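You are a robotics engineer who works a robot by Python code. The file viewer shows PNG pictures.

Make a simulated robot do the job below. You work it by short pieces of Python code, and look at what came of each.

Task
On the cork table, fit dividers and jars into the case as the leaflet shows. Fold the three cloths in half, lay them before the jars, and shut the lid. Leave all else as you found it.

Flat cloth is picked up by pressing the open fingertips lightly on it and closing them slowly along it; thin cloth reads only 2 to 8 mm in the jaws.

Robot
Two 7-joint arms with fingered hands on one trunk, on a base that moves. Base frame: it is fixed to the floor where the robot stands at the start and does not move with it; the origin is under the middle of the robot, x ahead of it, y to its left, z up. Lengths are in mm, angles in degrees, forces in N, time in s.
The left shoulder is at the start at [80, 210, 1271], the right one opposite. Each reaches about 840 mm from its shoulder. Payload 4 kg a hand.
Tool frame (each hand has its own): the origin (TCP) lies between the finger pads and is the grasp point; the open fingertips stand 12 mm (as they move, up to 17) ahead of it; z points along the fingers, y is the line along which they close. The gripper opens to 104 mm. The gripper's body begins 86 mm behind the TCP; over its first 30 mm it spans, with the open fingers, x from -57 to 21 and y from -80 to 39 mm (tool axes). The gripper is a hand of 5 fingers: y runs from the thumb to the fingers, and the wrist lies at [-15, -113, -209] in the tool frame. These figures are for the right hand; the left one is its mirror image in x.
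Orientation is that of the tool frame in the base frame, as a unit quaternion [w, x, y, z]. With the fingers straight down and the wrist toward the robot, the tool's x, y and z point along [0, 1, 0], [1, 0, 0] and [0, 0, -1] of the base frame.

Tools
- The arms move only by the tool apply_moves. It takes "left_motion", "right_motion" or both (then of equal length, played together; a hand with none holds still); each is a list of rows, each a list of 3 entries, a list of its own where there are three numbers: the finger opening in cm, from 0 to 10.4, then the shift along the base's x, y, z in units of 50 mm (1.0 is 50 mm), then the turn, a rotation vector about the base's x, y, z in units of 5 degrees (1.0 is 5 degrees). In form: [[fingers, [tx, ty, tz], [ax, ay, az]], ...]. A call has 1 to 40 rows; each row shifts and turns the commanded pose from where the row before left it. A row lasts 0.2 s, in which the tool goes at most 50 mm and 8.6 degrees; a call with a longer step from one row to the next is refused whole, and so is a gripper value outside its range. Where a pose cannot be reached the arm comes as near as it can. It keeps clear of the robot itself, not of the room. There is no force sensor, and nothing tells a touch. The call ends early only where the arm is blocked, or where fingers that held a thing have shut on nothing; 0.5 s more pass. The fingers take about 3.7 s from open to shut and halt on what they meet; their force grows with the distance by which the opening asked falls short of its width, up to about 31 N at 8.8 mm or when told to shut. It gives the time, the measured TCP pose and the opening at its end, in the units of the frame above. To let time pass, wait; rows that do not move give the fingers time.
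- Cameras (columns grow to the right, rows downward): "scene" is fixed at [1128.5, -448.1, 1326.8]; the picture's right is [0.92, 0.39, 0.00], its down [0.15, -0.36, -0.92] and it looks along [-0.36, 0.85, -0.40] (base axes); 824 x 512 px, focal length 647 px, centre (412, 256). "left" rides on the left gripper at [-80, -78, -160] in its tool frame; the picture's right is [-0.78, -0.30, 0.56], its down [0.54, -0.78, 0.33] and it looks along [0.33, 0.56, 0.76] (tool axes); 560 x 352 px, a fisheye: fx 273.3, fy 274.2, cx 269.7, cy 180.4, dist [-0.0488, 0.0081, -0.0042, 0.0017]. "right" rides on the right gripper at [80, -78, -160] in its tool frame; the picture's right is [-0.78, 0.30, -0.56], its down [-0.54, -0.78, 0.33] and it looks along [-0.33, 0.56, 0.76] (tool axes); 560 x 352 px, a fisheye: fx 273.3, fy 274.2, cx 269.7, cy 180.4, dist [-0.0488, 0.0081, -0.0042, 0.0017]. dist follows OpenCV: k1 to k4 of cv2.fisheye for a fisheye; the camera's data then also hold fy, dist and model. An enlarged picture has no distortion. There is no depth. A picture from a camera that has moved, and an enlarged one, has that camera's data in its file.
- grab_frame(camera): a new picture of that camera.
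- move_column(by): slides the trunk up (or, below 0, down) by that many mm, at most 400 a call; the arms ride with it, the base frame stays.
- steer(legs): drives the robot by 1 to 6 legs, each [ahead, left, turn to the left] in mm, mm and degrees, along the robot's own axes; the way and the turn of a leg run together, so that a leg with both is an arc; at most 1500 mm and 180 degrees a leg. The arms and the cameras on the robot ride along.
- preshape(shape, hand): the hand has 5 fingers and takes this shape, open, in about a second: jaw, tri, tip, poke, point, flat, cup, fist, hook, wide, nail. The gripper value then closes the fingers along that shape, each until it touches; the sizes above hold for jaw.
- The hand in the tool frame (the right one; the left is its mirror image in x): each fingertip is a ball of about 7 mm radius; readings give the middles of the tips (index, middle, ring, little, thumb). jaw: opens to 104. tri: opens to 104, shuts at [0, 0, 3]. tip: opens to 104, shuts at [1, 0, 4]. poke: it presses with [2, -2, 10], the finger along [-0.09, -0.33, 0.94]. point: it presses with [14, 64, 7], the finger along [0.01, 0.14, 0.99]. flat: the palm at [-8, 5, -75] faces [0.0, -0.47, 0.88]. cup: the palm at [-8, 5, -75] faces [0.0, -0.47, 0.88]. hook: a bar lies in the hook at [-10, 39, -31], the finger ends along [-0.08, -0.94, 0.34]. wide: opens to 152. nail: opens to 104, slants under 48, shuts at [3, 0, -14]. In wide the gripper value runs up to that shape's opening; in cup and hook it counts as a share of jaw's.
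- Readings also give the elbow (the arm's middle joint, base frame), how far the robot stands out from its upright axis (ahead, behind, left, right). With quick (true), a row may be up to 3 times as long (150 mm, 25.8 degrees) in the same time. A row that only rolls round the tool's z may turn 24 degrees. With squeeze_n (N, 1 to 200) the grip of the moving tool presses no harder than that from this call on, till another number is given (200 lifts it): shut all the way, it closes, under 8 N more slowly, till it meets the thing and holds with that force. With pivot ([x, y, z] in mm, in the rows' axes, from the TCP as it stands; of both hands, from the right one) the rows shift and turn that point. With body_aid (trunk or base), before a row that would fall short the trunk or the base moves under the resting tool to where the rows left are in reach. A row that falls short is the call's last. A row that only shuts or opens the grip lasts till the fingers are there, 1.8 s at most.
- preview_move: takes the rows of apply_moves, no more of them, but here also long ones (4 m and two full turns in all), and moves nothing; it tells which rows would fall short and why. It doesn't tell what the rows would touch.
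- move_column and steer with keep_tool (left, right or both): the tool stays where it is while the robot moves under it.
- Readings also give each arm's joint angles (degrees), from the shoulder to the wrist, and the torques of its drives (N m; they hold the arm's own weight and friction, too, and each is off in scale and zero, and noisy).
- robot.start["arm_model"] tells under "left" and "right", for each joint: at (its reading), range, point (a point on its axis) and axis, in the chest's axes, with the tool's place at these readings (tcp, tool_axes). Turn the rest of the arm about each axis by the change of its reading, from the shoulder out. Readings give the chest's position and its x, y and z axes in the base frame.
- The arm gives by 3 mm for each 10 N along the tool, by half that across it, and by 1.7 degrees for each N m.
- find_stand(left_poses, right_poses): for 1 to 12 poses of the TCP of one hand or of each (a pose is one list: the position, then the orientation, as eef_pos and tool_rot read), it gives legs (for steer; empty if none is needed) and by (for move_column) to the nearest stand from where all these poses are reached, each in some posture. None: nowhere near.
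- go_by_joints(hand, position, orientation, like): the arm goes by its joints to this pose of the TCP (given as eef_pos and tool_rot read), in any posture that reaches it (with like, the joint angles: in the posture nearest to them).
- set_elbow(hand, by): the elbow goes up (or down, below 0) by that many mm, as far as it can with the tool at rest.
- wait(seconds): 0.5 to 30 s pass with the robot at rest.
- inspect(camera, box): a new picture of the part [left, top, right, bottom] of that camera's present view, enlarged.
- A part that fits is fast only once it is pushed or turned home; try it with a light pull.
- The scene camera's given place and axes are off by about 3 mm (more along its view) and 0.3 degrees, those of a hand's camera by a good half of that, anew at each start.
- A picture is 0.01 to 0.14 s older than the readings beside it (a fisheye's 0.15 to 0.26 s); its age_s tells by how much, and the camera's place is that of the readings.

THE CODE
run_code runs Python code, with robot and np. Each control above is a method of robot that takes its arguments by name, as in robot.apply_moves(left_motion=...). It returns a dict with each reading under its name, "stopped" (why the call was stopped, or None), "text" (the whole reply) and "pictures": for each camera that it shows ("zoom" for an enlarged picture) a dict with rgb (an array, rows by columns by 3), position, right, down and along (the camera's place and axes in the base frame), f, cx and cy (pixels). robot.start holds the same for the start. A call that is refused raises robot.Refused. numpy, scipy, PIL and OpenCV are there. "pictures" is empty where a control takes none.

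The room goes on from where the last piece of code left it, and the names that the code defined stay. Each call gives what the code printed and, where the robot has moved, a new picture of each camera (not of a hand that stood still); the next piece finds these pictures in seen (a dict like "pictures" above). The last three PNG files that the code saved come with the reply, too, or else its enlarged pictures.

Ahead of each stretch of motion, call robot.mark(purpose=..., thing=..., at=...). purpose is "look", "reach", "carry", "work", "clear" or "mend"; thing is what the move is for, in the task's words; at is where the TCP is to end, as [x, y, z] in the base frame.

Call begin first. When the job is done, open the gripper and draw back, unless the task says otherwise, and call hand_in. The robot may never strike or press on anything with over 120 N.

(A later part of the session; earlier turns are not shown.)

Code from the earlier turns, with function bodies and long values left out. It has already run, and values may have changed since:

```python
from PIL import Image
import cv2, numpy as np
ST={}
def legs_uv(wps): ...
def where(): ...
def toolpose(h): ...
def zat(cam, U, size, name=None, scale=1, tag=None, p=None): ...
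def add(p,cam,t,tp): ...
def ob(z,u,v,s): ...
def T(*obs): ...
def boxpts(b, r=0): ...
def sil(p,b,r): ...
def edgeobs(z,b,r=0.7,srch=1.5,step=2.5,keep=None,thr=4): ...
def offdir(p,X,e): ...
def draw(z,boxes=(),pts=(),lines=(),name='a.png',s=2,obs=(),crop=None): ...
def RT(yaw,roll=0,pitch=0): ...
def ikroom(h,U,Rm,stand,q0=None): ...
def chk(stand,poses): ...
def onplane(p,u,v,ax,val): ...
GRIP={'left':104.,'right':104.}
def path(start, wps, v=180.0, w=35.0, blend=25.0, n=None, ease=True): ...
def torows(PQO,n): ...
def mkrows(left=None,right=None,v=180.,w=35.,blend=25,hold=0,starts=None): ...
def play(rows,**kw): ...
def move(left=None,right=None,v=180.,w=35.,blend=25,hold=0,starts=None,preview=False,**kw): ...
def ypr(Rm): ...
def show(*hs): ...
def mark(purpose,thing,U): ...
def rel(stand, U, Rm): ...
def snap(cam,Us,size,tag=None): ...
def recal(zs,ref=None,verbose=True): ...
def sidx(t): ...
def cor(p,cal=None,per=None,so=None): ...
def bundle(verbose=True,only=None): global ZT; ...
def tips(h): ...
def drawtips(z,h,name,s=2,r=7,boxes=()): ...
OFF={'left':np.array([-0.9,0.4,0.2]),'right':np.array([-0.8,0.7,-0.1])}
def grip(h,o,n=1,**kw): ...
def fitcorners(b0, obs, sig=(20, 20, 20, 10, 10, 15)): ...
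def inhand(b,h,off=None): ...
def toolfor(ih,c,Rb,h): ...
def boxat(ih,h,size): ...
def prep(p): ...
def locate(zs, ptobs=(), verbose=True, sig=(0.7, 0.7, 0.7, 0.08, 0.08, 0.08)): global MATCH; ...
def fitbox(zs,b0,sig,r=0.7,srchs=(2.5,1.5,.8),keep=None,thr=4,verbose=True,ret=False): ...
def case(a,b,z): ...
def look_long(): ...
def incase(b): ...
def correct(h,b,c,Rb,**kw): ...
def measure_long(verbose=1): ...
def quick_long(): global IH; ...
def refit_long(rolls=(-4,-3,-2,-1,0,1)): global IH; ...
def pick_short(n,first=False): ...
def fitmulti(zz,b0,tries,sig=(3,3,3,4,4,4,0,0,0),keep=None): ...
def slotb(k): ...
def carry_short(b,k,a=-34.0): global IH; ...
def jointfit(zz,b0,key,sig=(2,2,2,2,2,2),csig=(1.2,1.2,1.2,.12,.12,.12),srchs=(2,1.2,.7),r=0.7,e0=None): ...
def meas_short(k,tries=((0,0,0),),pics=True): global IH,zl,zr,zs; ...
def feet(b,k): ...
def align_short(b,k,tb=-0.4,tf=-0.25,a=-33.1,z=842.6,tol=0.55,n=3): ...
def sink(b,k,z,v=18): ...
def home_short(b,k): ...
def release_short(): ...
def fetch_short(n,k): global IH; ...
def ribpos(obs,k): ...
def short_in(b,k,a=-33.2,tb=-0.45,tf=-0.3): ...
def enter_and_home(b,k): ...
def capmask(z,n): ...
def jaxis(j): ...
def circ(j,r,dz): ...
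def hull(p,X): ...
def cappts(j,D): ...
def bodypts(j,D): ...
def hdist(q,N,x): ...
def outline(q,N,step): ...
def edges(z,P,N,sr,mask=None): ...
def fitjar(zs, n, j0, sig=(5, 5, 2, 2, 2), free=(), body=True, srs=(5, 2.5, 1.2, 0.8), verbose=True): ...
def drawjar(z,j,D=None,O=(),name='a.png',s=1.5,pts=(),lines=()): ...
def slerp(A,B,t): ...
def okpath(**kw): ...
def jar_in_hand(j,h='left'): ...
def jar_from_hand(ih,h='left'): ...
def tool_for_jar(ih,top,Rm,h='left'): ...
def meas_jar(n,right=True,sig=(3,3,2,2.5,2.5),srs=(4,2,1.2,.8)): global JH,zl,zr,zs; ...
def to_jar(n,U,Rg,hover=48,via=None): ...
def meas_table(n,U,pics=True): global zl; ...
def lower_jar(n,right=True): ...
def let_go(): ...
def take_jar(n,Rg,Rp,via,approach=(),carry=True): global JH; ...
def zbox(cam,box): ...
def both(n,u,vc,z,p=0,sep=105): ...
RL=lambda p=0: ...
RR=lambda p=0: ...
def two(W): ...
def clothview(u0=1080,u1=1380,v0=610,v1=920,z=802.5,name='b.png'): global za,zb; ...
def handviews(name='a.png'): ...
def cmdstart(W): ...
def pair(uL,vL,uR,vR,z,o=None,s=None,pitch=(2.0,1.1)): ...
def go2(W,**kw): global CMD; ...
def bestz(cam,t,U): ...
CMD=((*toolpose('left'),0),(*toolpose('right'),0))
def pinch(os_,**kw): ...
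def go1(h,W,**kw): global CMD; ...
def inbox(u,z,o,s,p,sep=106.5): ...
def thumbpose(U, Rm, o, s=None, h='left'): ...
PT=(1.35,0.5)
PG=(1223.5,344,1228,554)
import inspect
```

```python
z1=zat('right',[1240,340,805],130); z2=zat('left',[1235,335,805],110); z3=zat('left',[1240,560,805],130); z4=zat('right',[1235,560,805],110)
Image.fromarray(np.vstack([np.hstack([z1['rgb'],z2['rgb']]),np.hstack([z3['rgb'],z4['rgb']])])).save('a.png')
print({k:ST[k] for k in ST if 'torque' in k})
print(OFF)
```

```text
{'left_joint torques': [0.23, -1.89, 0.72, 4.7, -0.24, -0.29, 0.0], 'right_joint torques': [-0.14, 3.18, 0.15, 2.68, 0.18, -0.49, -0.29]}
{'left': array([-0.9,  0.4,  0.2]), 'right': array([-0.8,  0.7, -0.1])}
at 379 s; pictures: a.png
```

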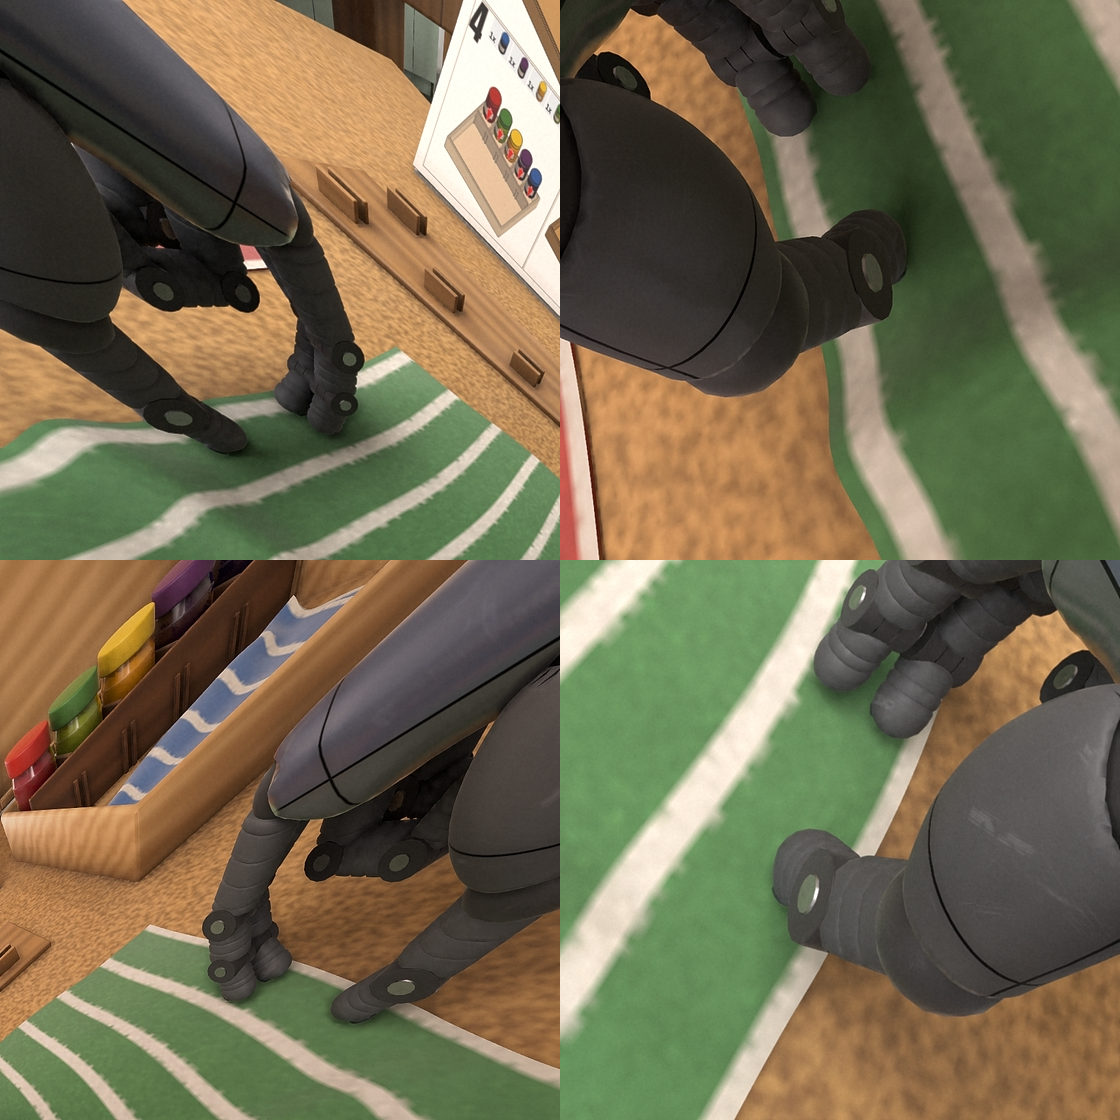

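```python
r=pinch([26,22],squeeze_n=12)
show()
for h in ('left','right'): print(h, np.round(tips(h),1)[[0,1,4]])
def four(name='a.png'):
    pl,pr=toolpose('left')[0],toolpose('right')[0]
    z1=zat('right',pl+[10,-4,-7],130); z2=zat('left',pl+[10,-6,-7],110); z3=zat('left',pr+[10,4,-7],130); z4=zat('right',pr+[10,6,-7],110)
    ims=[np.array(Image.fromarray(z['rgb']).resize((560,560))) for z in (z1,z2,z3,z4)]
    Image.fromarray(np.vstack([np.hstack(ims[:2]),np.hstack(ims[2:])])).save(name)
four(); clothview(1060,1400,280,620,802,'b.png')
```

```text
STOPPED stopped in row 2 (right hand): the held thing left the tool; the commanded pose is now the measured one
t 380.6 stopped stopped in row 2 (right hand): the held thing left the tool; the commanded pose is now the measured one base [1575.1  618.3  174.3] chest z 1250.3
  left [1223.5  344.3  812.1] yaw,roll,pitch [174.1  -3.8   1.4] open 16.6 q [-12 -30  38 115  38 -56 -27] elbow [1629  382  999]
  right [1227.6  553.8  814.5] yaw,roll,pitch [183.7   2.2   0.9] open 22.1 q [-43   6 -21  94 -28 -76  57] elbow [1494  835  950]
left [[1211.9  354.1  810.1]
 [1209.3  337.   808.5]
 [1234.6  344.8  809.4]]
right [[1210.3  543.7  811.3]
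 [1207.3  561.   809.3]
 [1250.6  555.3  809.9]]
at 381 s; pictures: scene, right, left, a.png, b.png
```

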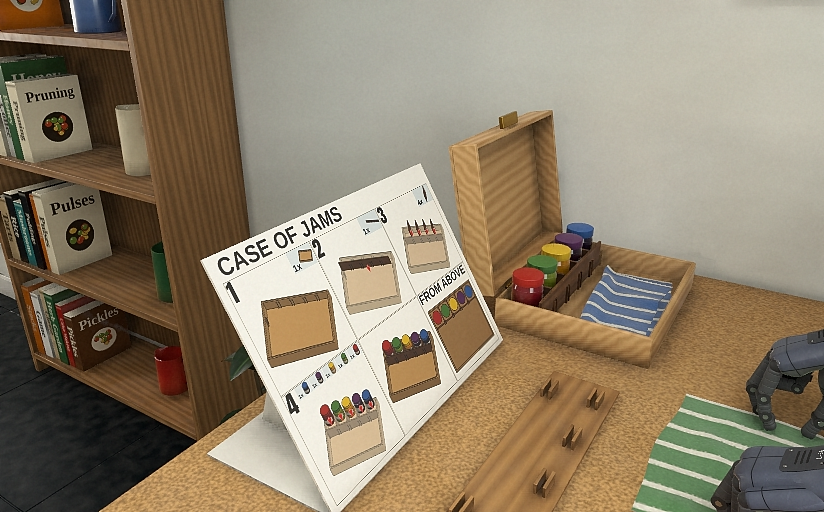

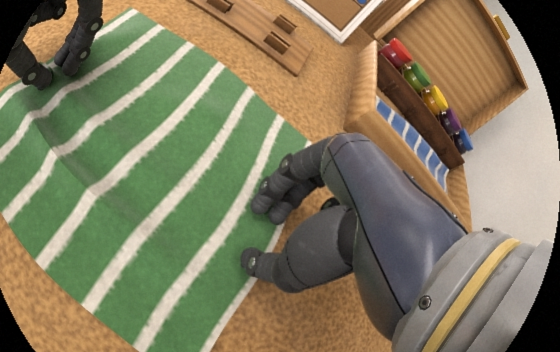

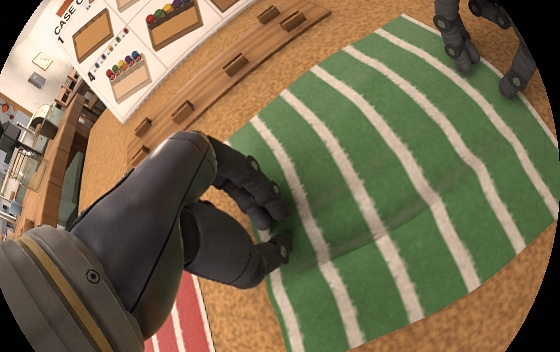

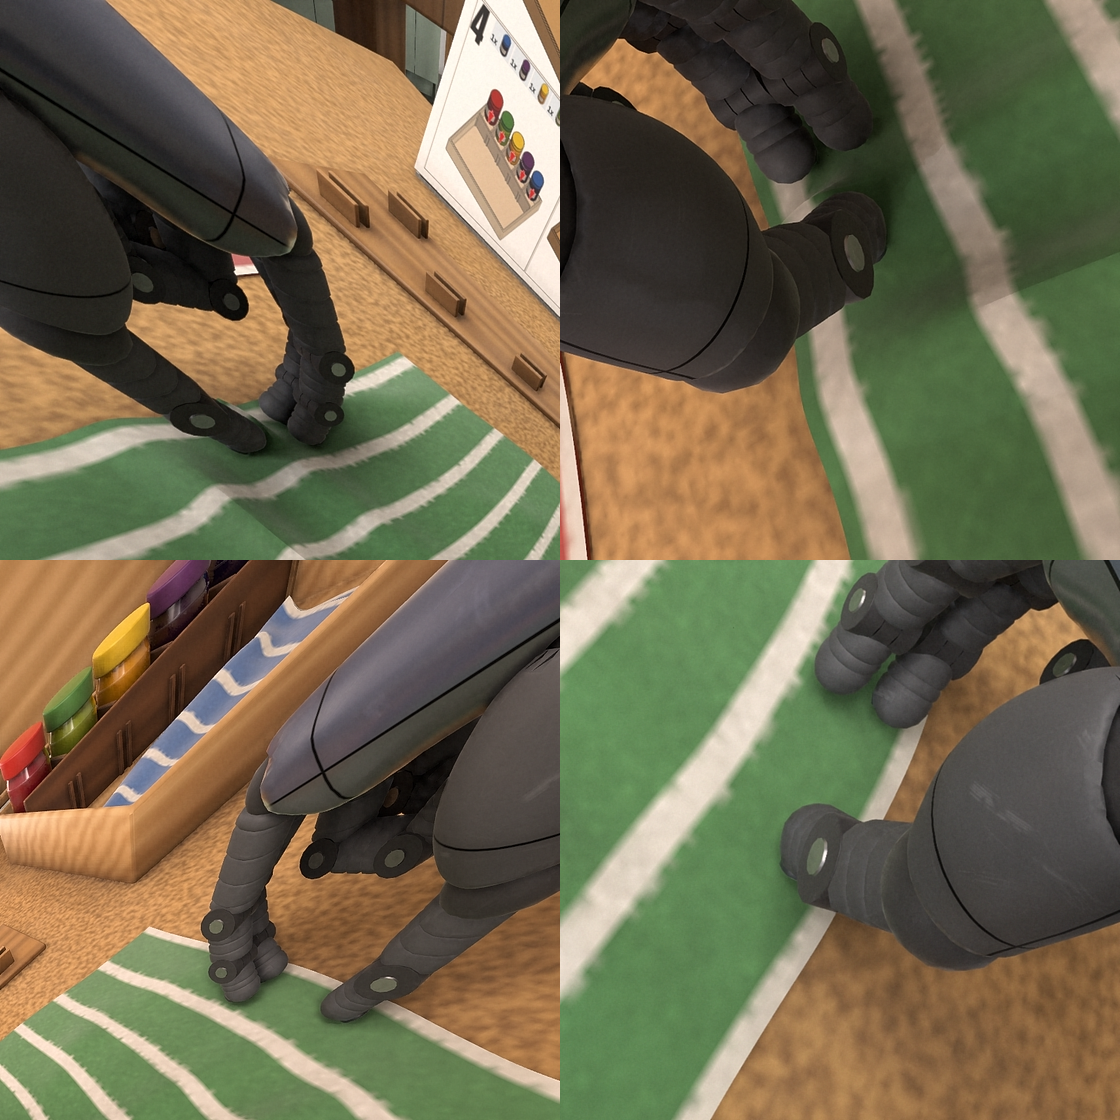

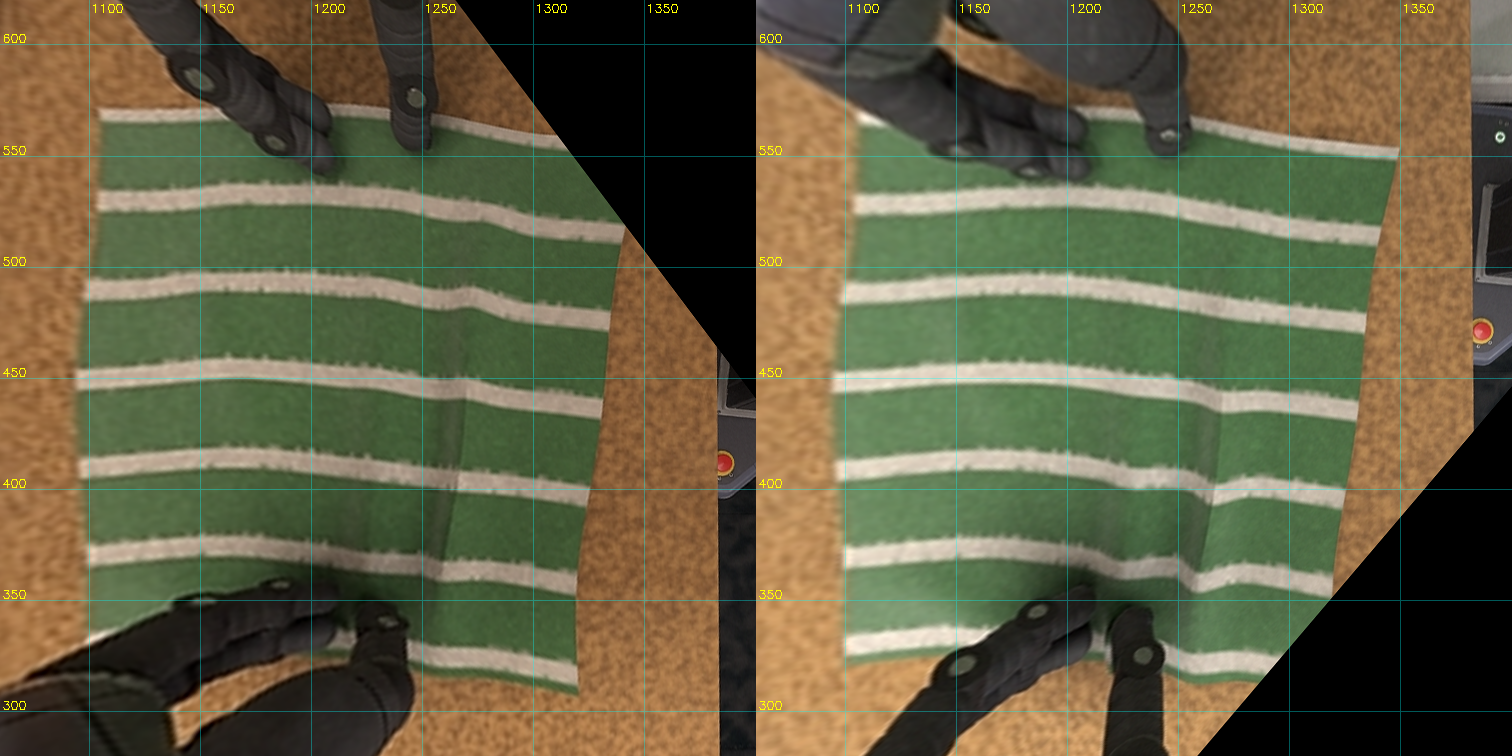

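```python
mark('work','green cloth',[1223.5,344,811])
rows=[[1.8,[0,0,-2.6/50],[0,0,0]],[1.8,[0,0,0],[0,0,0]],[1.4,[0,0,0],[0,0,0]],[0.9,[0,0,0],[0,0,0]],[0.4,[0,0,0],[0,0,0]]]
r=play(dict(left_motion=rows),squeeze_n=12); GRIP['left']=4
show()
for h in ('left','right'): print(h, np.round(tips(h),1)[[0,1,4]])
four(); clothview(1060,1400,280,620,802,'b.png')
```

```text
t 382.4 stopped None base [1575.2  618.3  174.3] chest z 1250.4
  left [1222.7  344.6  811.4] yaw,roll,pitch [174.1  -3.9   1.7] open 9.4 q [-12 -30  38 114  38 -56 -27] elbow [1629  382  999]
  right [1228.6  554.3  813.7] yaw,roll,pitch [183.7   2.1   0.7] open 21.0 q [-43   6 -21  94 -28 -76  57] elbow [1495  835  950]
left [[1213.9  353.1  809.2]
 [1212.6  336.3  808.5]
 [1228.   346.2  811.8]]
right [[1211.4  544.2  810.4]
 [1210.   561.   809.2]
 [1246.2  555.3  810.4]]
at 382 s; pictures: scene, left, a.png, b.png
```

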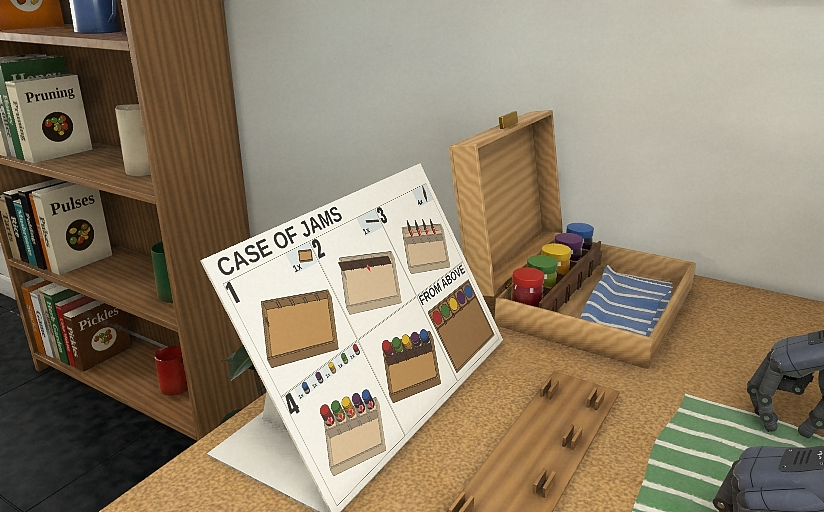

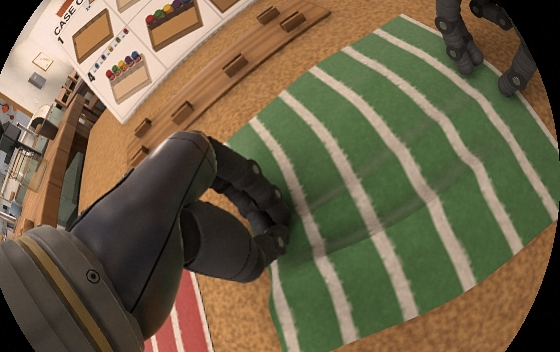

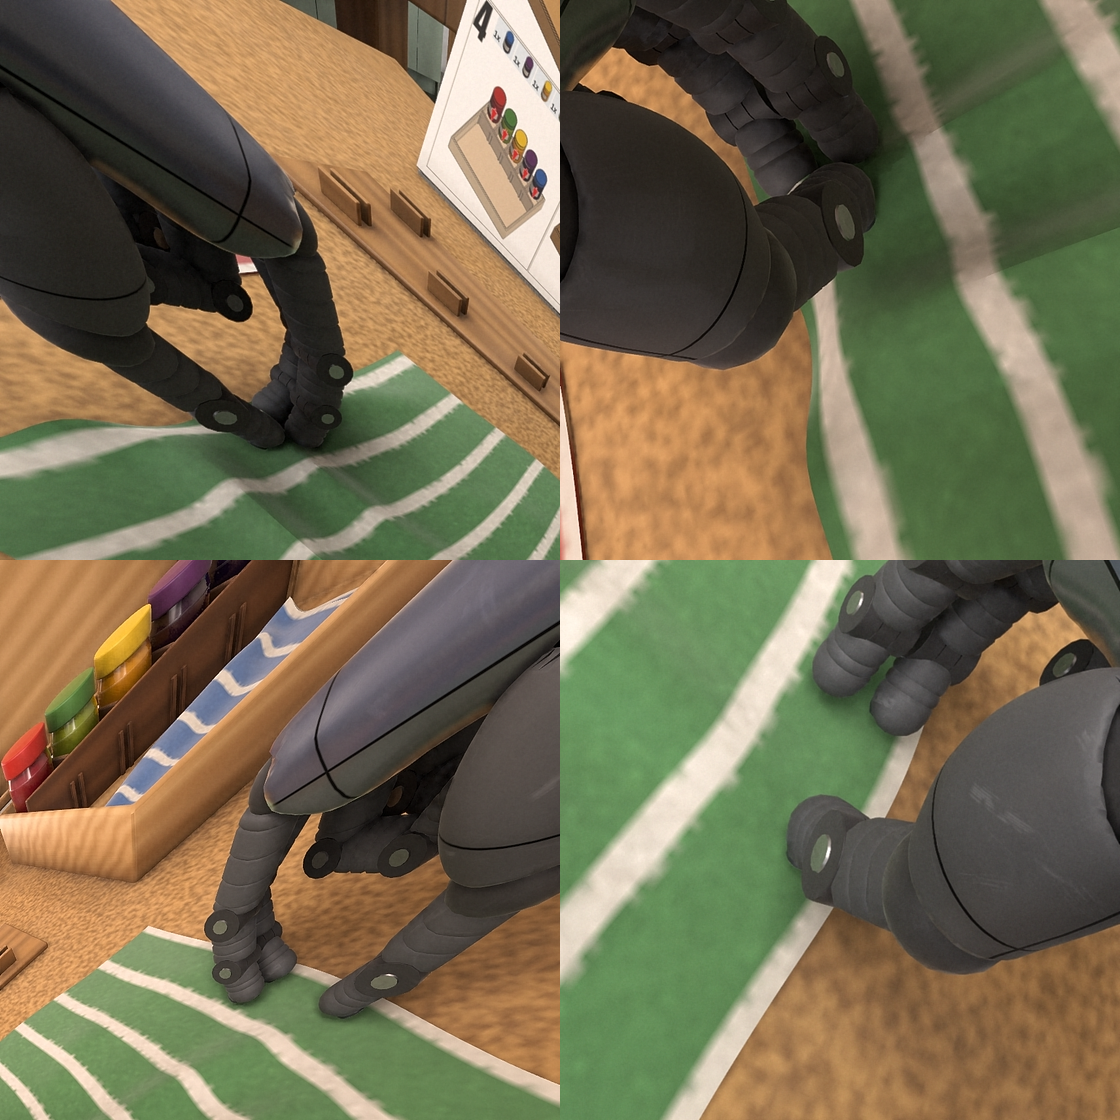

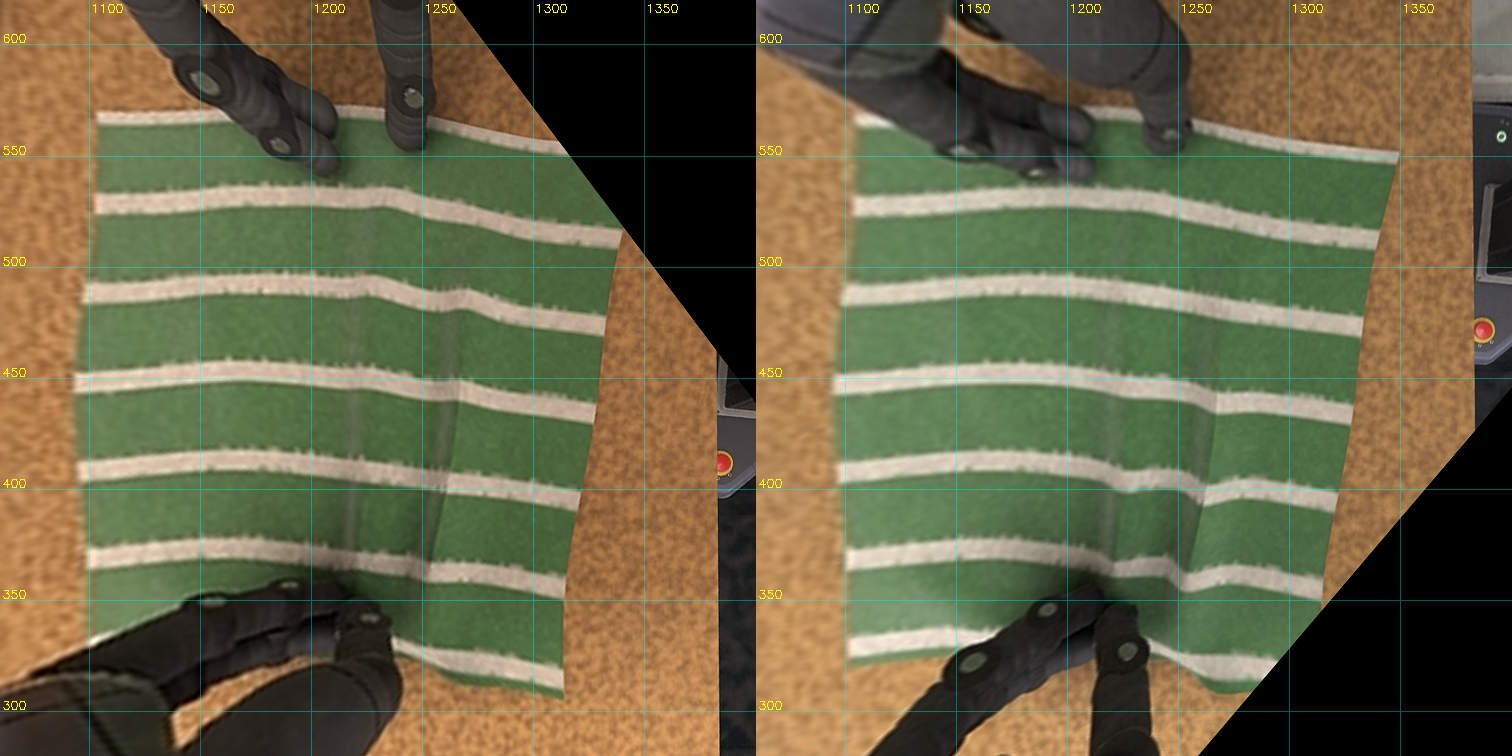

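```python
rows=[[0.0,[0,0,d/50],[0,0,0]] for d in (3,5,6,6,5)]
r=play(dict(left_motion=rows),squeeze_n=12); GRIP['left']=0
show()
for h in ('left','right'): print(h, np.round(tips(h),1)[[0,1,4]])
four(); clothview(1060,1400,280,620,802,'b.png')
```

```text
t 383.9 stopped None base [1575.2  618.3  174.3] chest z 1250.4
  left [1223.9  344.2  833.6] yaw,roll,pitch [174.1  -3.8   1.3] open 6.9 q [-12 -30  40 118  38 -61 -26] elbow [1626  383  997]
  right [1228.   553.9  813.9] yaw,roll,pitch [183.7   2.2   0.8] open 19.7 q [-43   6 -21  94 -28 -76  57] elbow [1495  835  950]
left [[1216.7  353.2  831.8]
 [1215.6  334.6  830.3]
 [1228.3  344.7  833.3]]
right [[1210.7  543.8  810.7]
 [1209.4  560.6  809.4]
 [1245.5  554.9  810.6]]
at 384 s; pictures: scene, left, a.png, b.png
```

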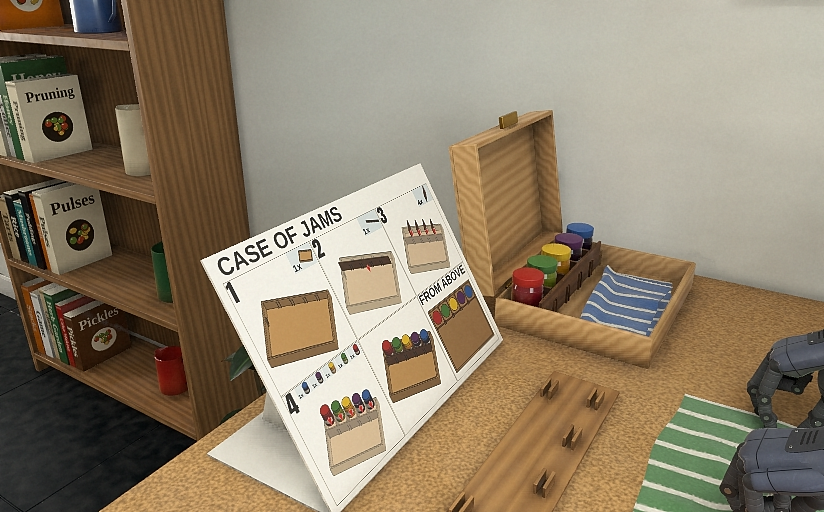

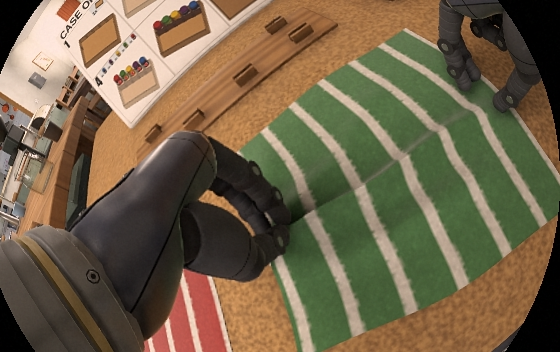

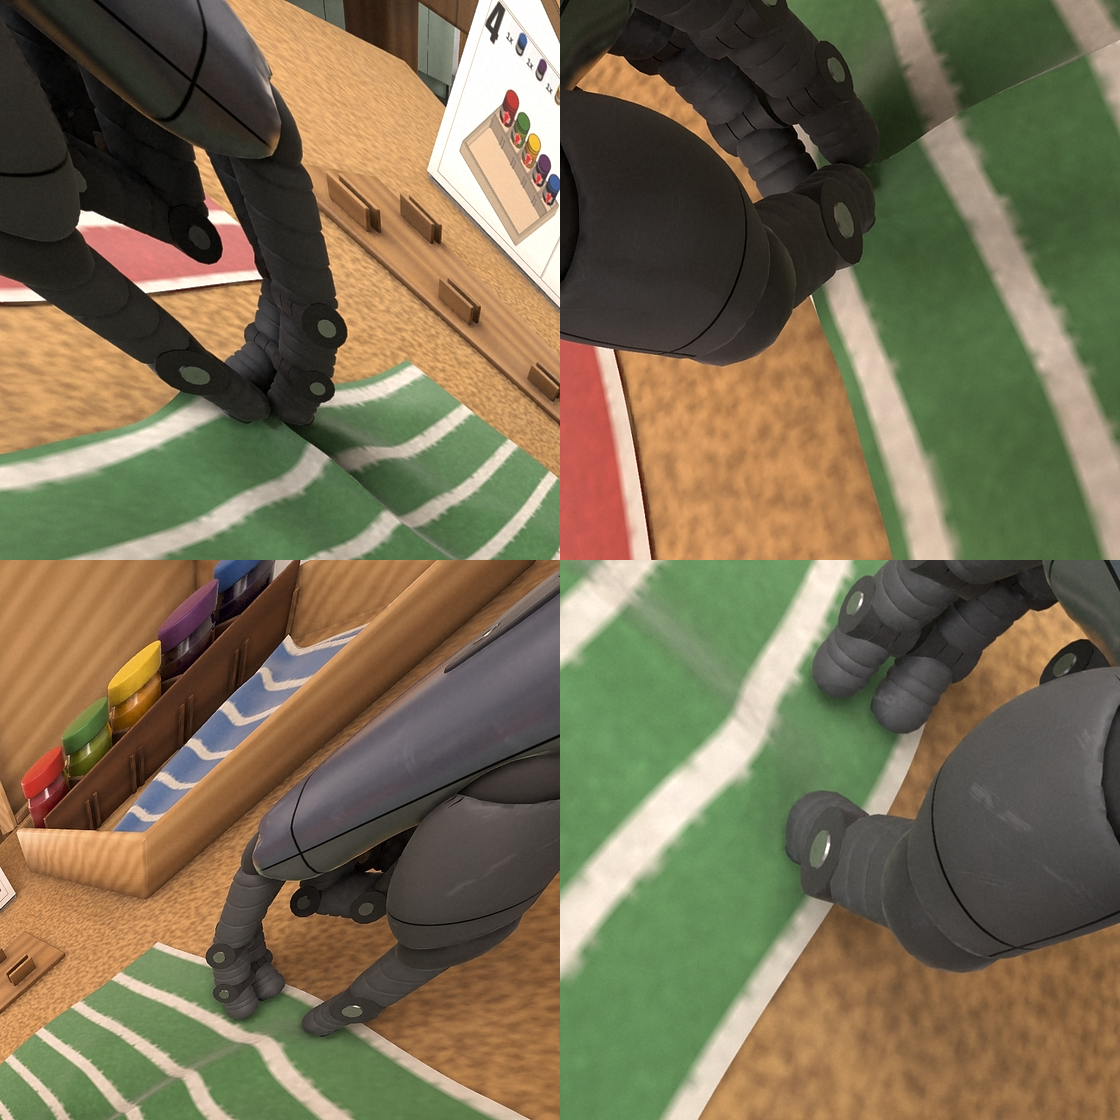

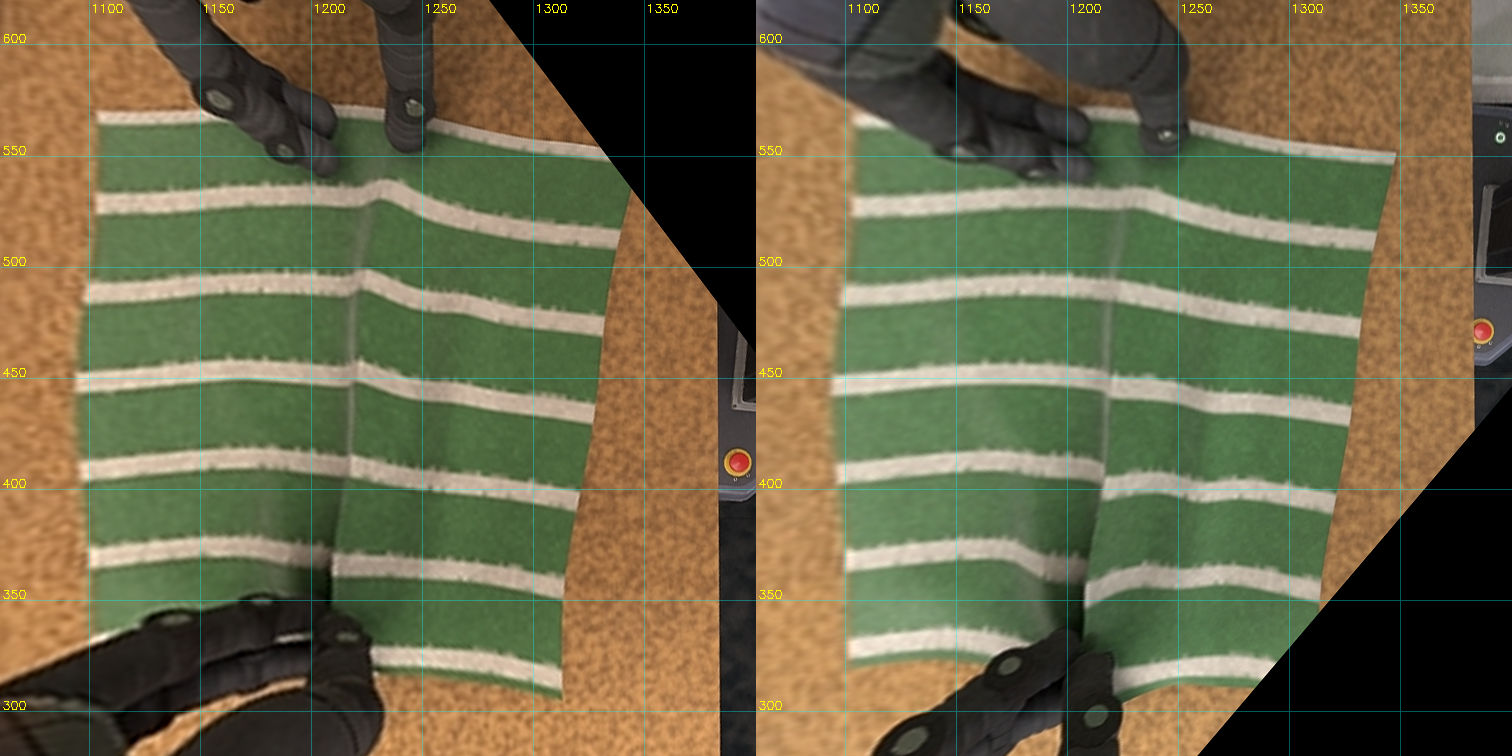

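```python
mark('work','green cloth',[1228,554,812])
rows=[[2.0,[0,0,-3.6/50],[0,0,0]],[2.0,[0,0,0],[0,0,0]],[1.7,[0,0,0],[0,0,0]],[1.3,[0,0,0],[0,0,0]],[0.9,[0,0,0],[0,0,0]],[0.4,[0,0,0],[0,0,0]]]
r=play(dict(right_motion=rows),squeeze_n=12); GRIP['right']=4
show()
for h in ('left','right'): print(h, np.round(tips(h),1)[[0,1,4]])
four(); clothview(1060,1400,280,620,802,'b.png')
```

```text
t 386.0 stopped None base [1575.2  618.3  174.3] chest z 1250.3
  left [1224.   344.1  833.3] yaw,roll,pitch [174.1  -3.8   1.3] open 6.9 q [-12 -30  40 118  38 -61 -26] elbow [1626  383  997]
  right [1227.4  552.9  811.9] yaw,roll,pitch [183.7   2.3   1. ] open 9.2 q [-43   6 -22  94 -28 -76  57] elbow [1495  835  950]
left [[1216.8  353.1  831.5]
 [1215.7  334.5  830. ]
 [1228.4  344.7  833. ]]
right [[1221.   545.3  809.2]
 [1218.5  560.7  809.7]
 [1232.3  552.7  810.6]]
at 386 s; pictures: scene, right, a.png, b.png
```

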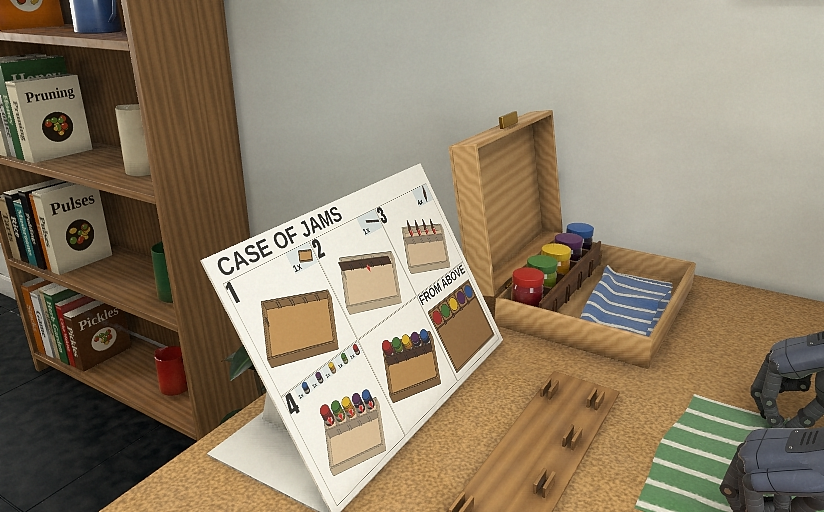

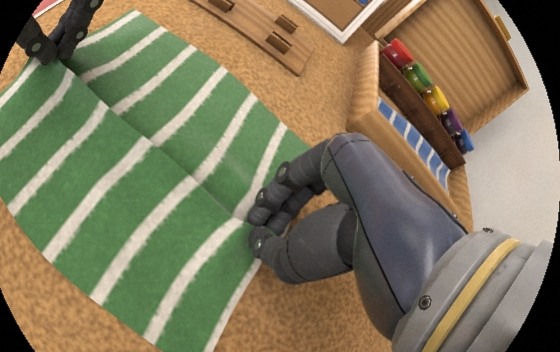

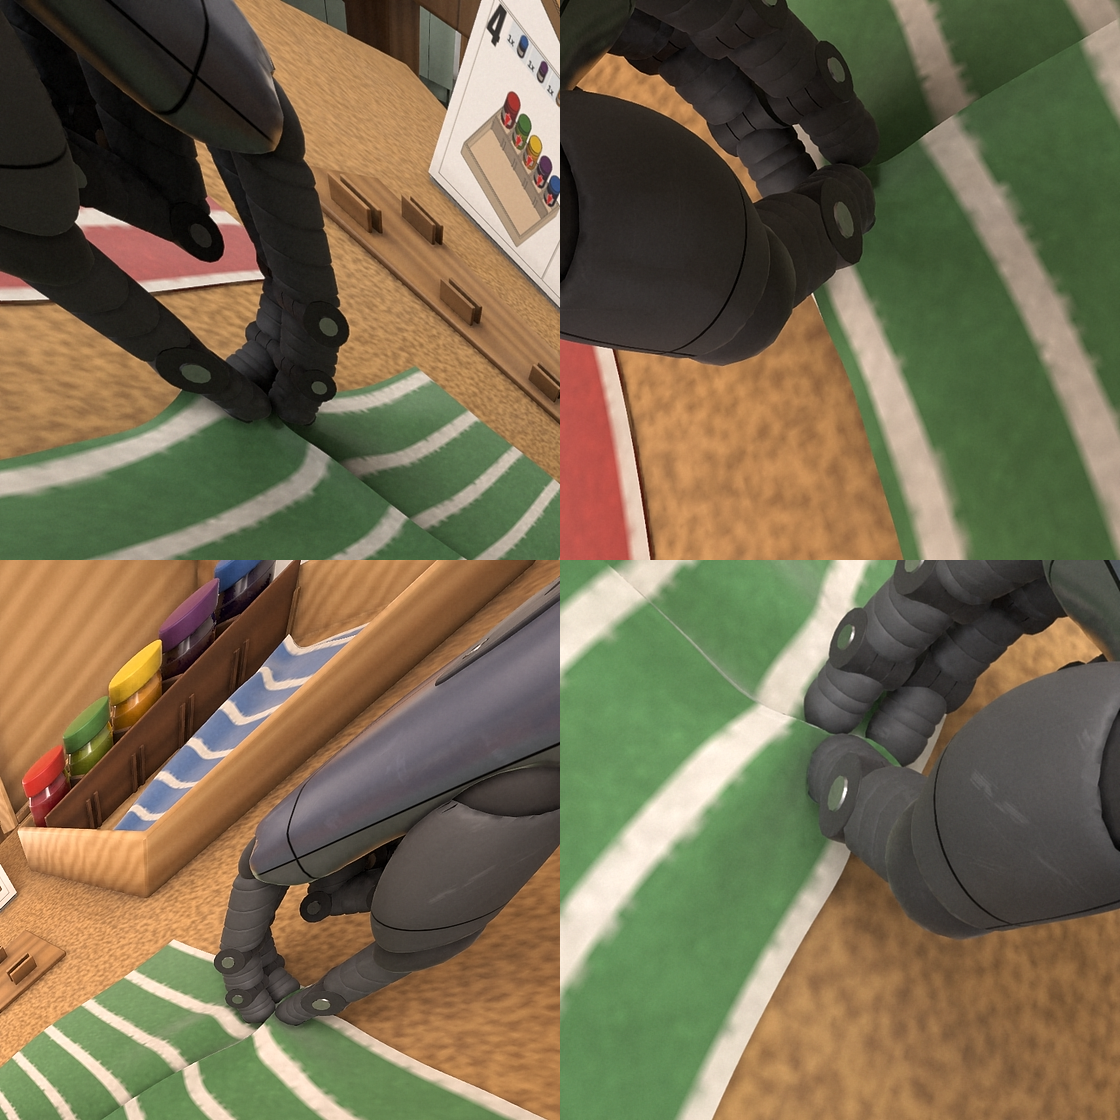

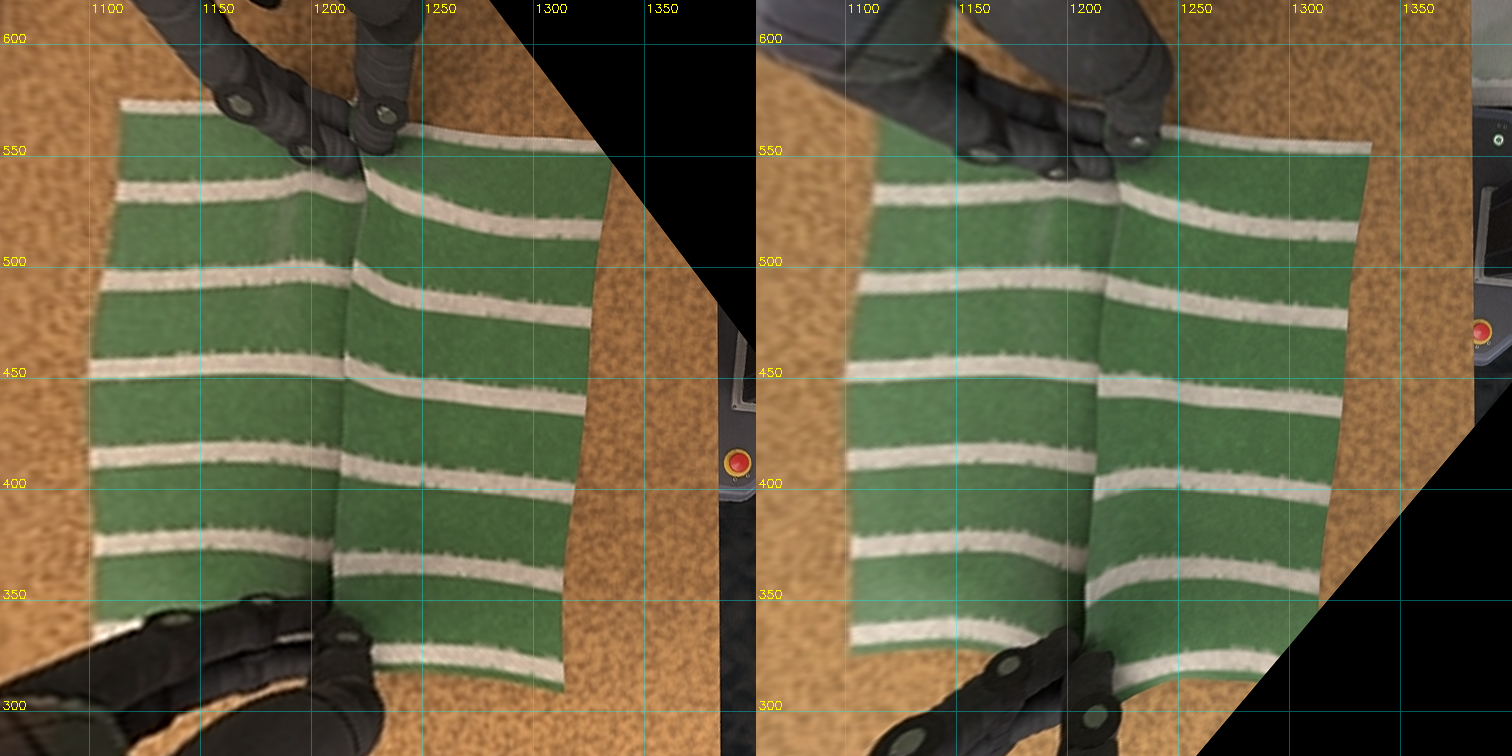

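```python
GRIP.update(left=0,right=0)
pl,Rl=toolpose('left'); pr,Rr=toolpose('right')
CMD=((pl+[0,0,0.8],Rl,0),(pr+[0,0,-1.3],Rr,0))
mark('work','green cloth',[1226,556,940])
W=[pair(1223.5,344,1227,553.5,(838,826),0,35,PT),pair(1224,343,1226.5,554.5,(865,862),0,50,PT),pair(1225,342.5,1226,555,915,0,60,PT),pair(1225,342.5,1226,555,940,0,60,PT)]
r=go2(W,blend=10,squeeze_n=12)
show()
za=zbox('left',[230,0,560,352]); zb=zbox('right',[0,0,330,352])
Image.fromarray(np.hstack([za['rgb'],zb['rgb']])).save('b.png')
four()
```

```text
t 389.1 stopped None base [1575.2  618.3  174.3] chest z 1250.3
  left [1225.5  342.3  938.8] yaw,roll,pitch [174.1  -3.8   1.3] open 6.9 q [-16 -16  57 133  38 -90 -24] elbow [1562  400  965]
  right [1226.8  554.4  938.8] yaw,roll,pitch [184.2   1.9   0.3] open 8.0 q [ -44   18  -21  108  -23 -100   47] elbow [1446  796  960]
at 390 s; pictures: scene, right, left, b.png, a.png
```

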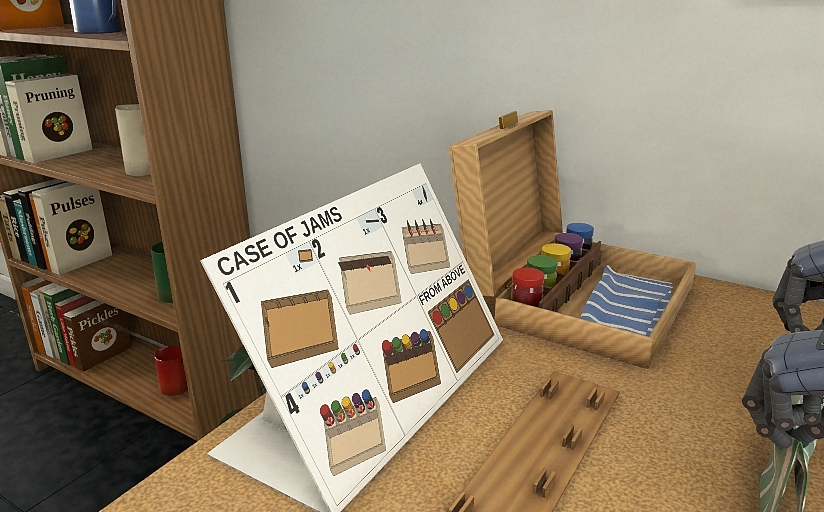

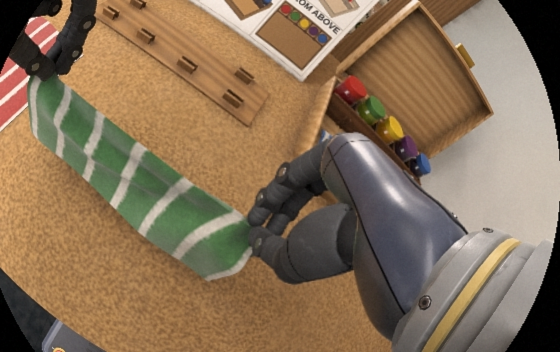

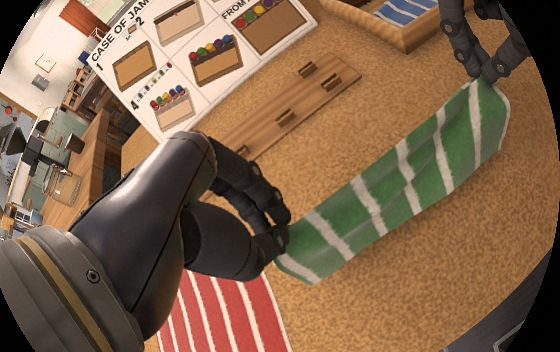

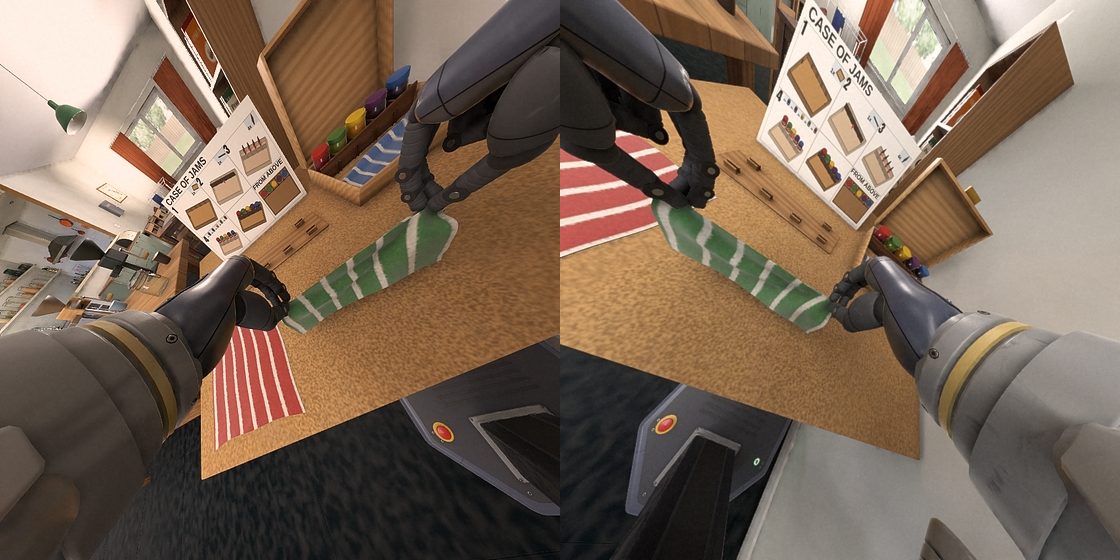

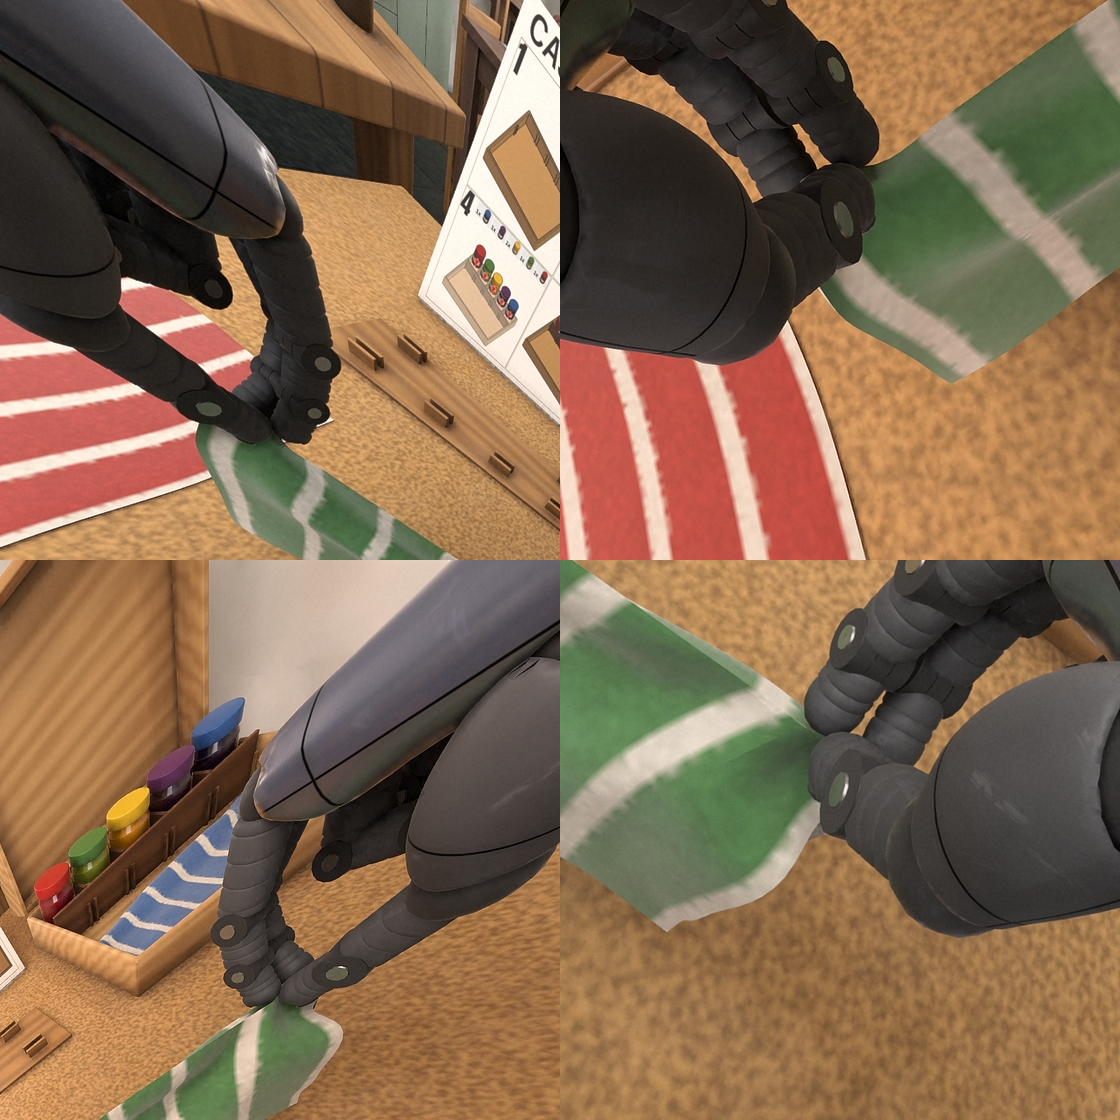

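```python
W=[pair(1190,490,1190,702.6,946,0,130,PT),inbox(1115,944,0,130,(1.35,0.8),106.3)]
rows,_=mkrows(**two(W),blend=60,starts=cmdstart(CMD))
pv=robot.preview_move(**{k:x[:40] for k,x in rows.items()}); print(len(rows['left_motion']),pv['text'][:400])
if 'every row' in pv['text']:
    mark('carry','green cloth',[1115,869,944])
    r=go2(W,blend=60,hold=1)
    show()
    zs=zbox('scene',[640,170,824,380])
    za=zbox('left',[230,0,560,352]); zb=zbox('right',[0,0,330,352])
    Image.fromarray(np.hstack([za['rgb'],zb['rgb']])).save('b.png'); Image.fromarray(zs['rgb']).save('a.png')
```

```text
16 every row is in reach
left fingertips at the last pose, as now bent (base frame): [[1208.0, 462.0, 940.0], [1204.0, 444.0, 940.0], [1211.0, 422.0, 1007.0], [1208.0, 410.0, 1011.0], [1217.0, 452.0, 942.0]]
right fingertips at the last pose, as now bent (base frame): [[1241.0, 655.0, 940.0], [1243.0, 672.0, 940.0], [1258.0, 689.0, 1008.0], [1260.0, 701.0, 1012.0], [1254.0, 661.0, 943.0]]
t 395.0 stopped None base [1575.2  618.3  174.3] chest z 1250.5
  left [1116.   655.6  942.4] yaw,roll,pitch [174.1  -3.8   1.3] open 6.9 q [-46  18  15 108 -20 -89  26] elbow [1426  482  960]
  right [1115.2  869.1  942.9] yaw,roll,pitch [184.2   1.9   0.3] open 8.0 q [ -2  15   9 112  10 -91 -14] elbow [1451  839  956]
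at 395 s; pictures: scene, right, left, b.png, a.png
```

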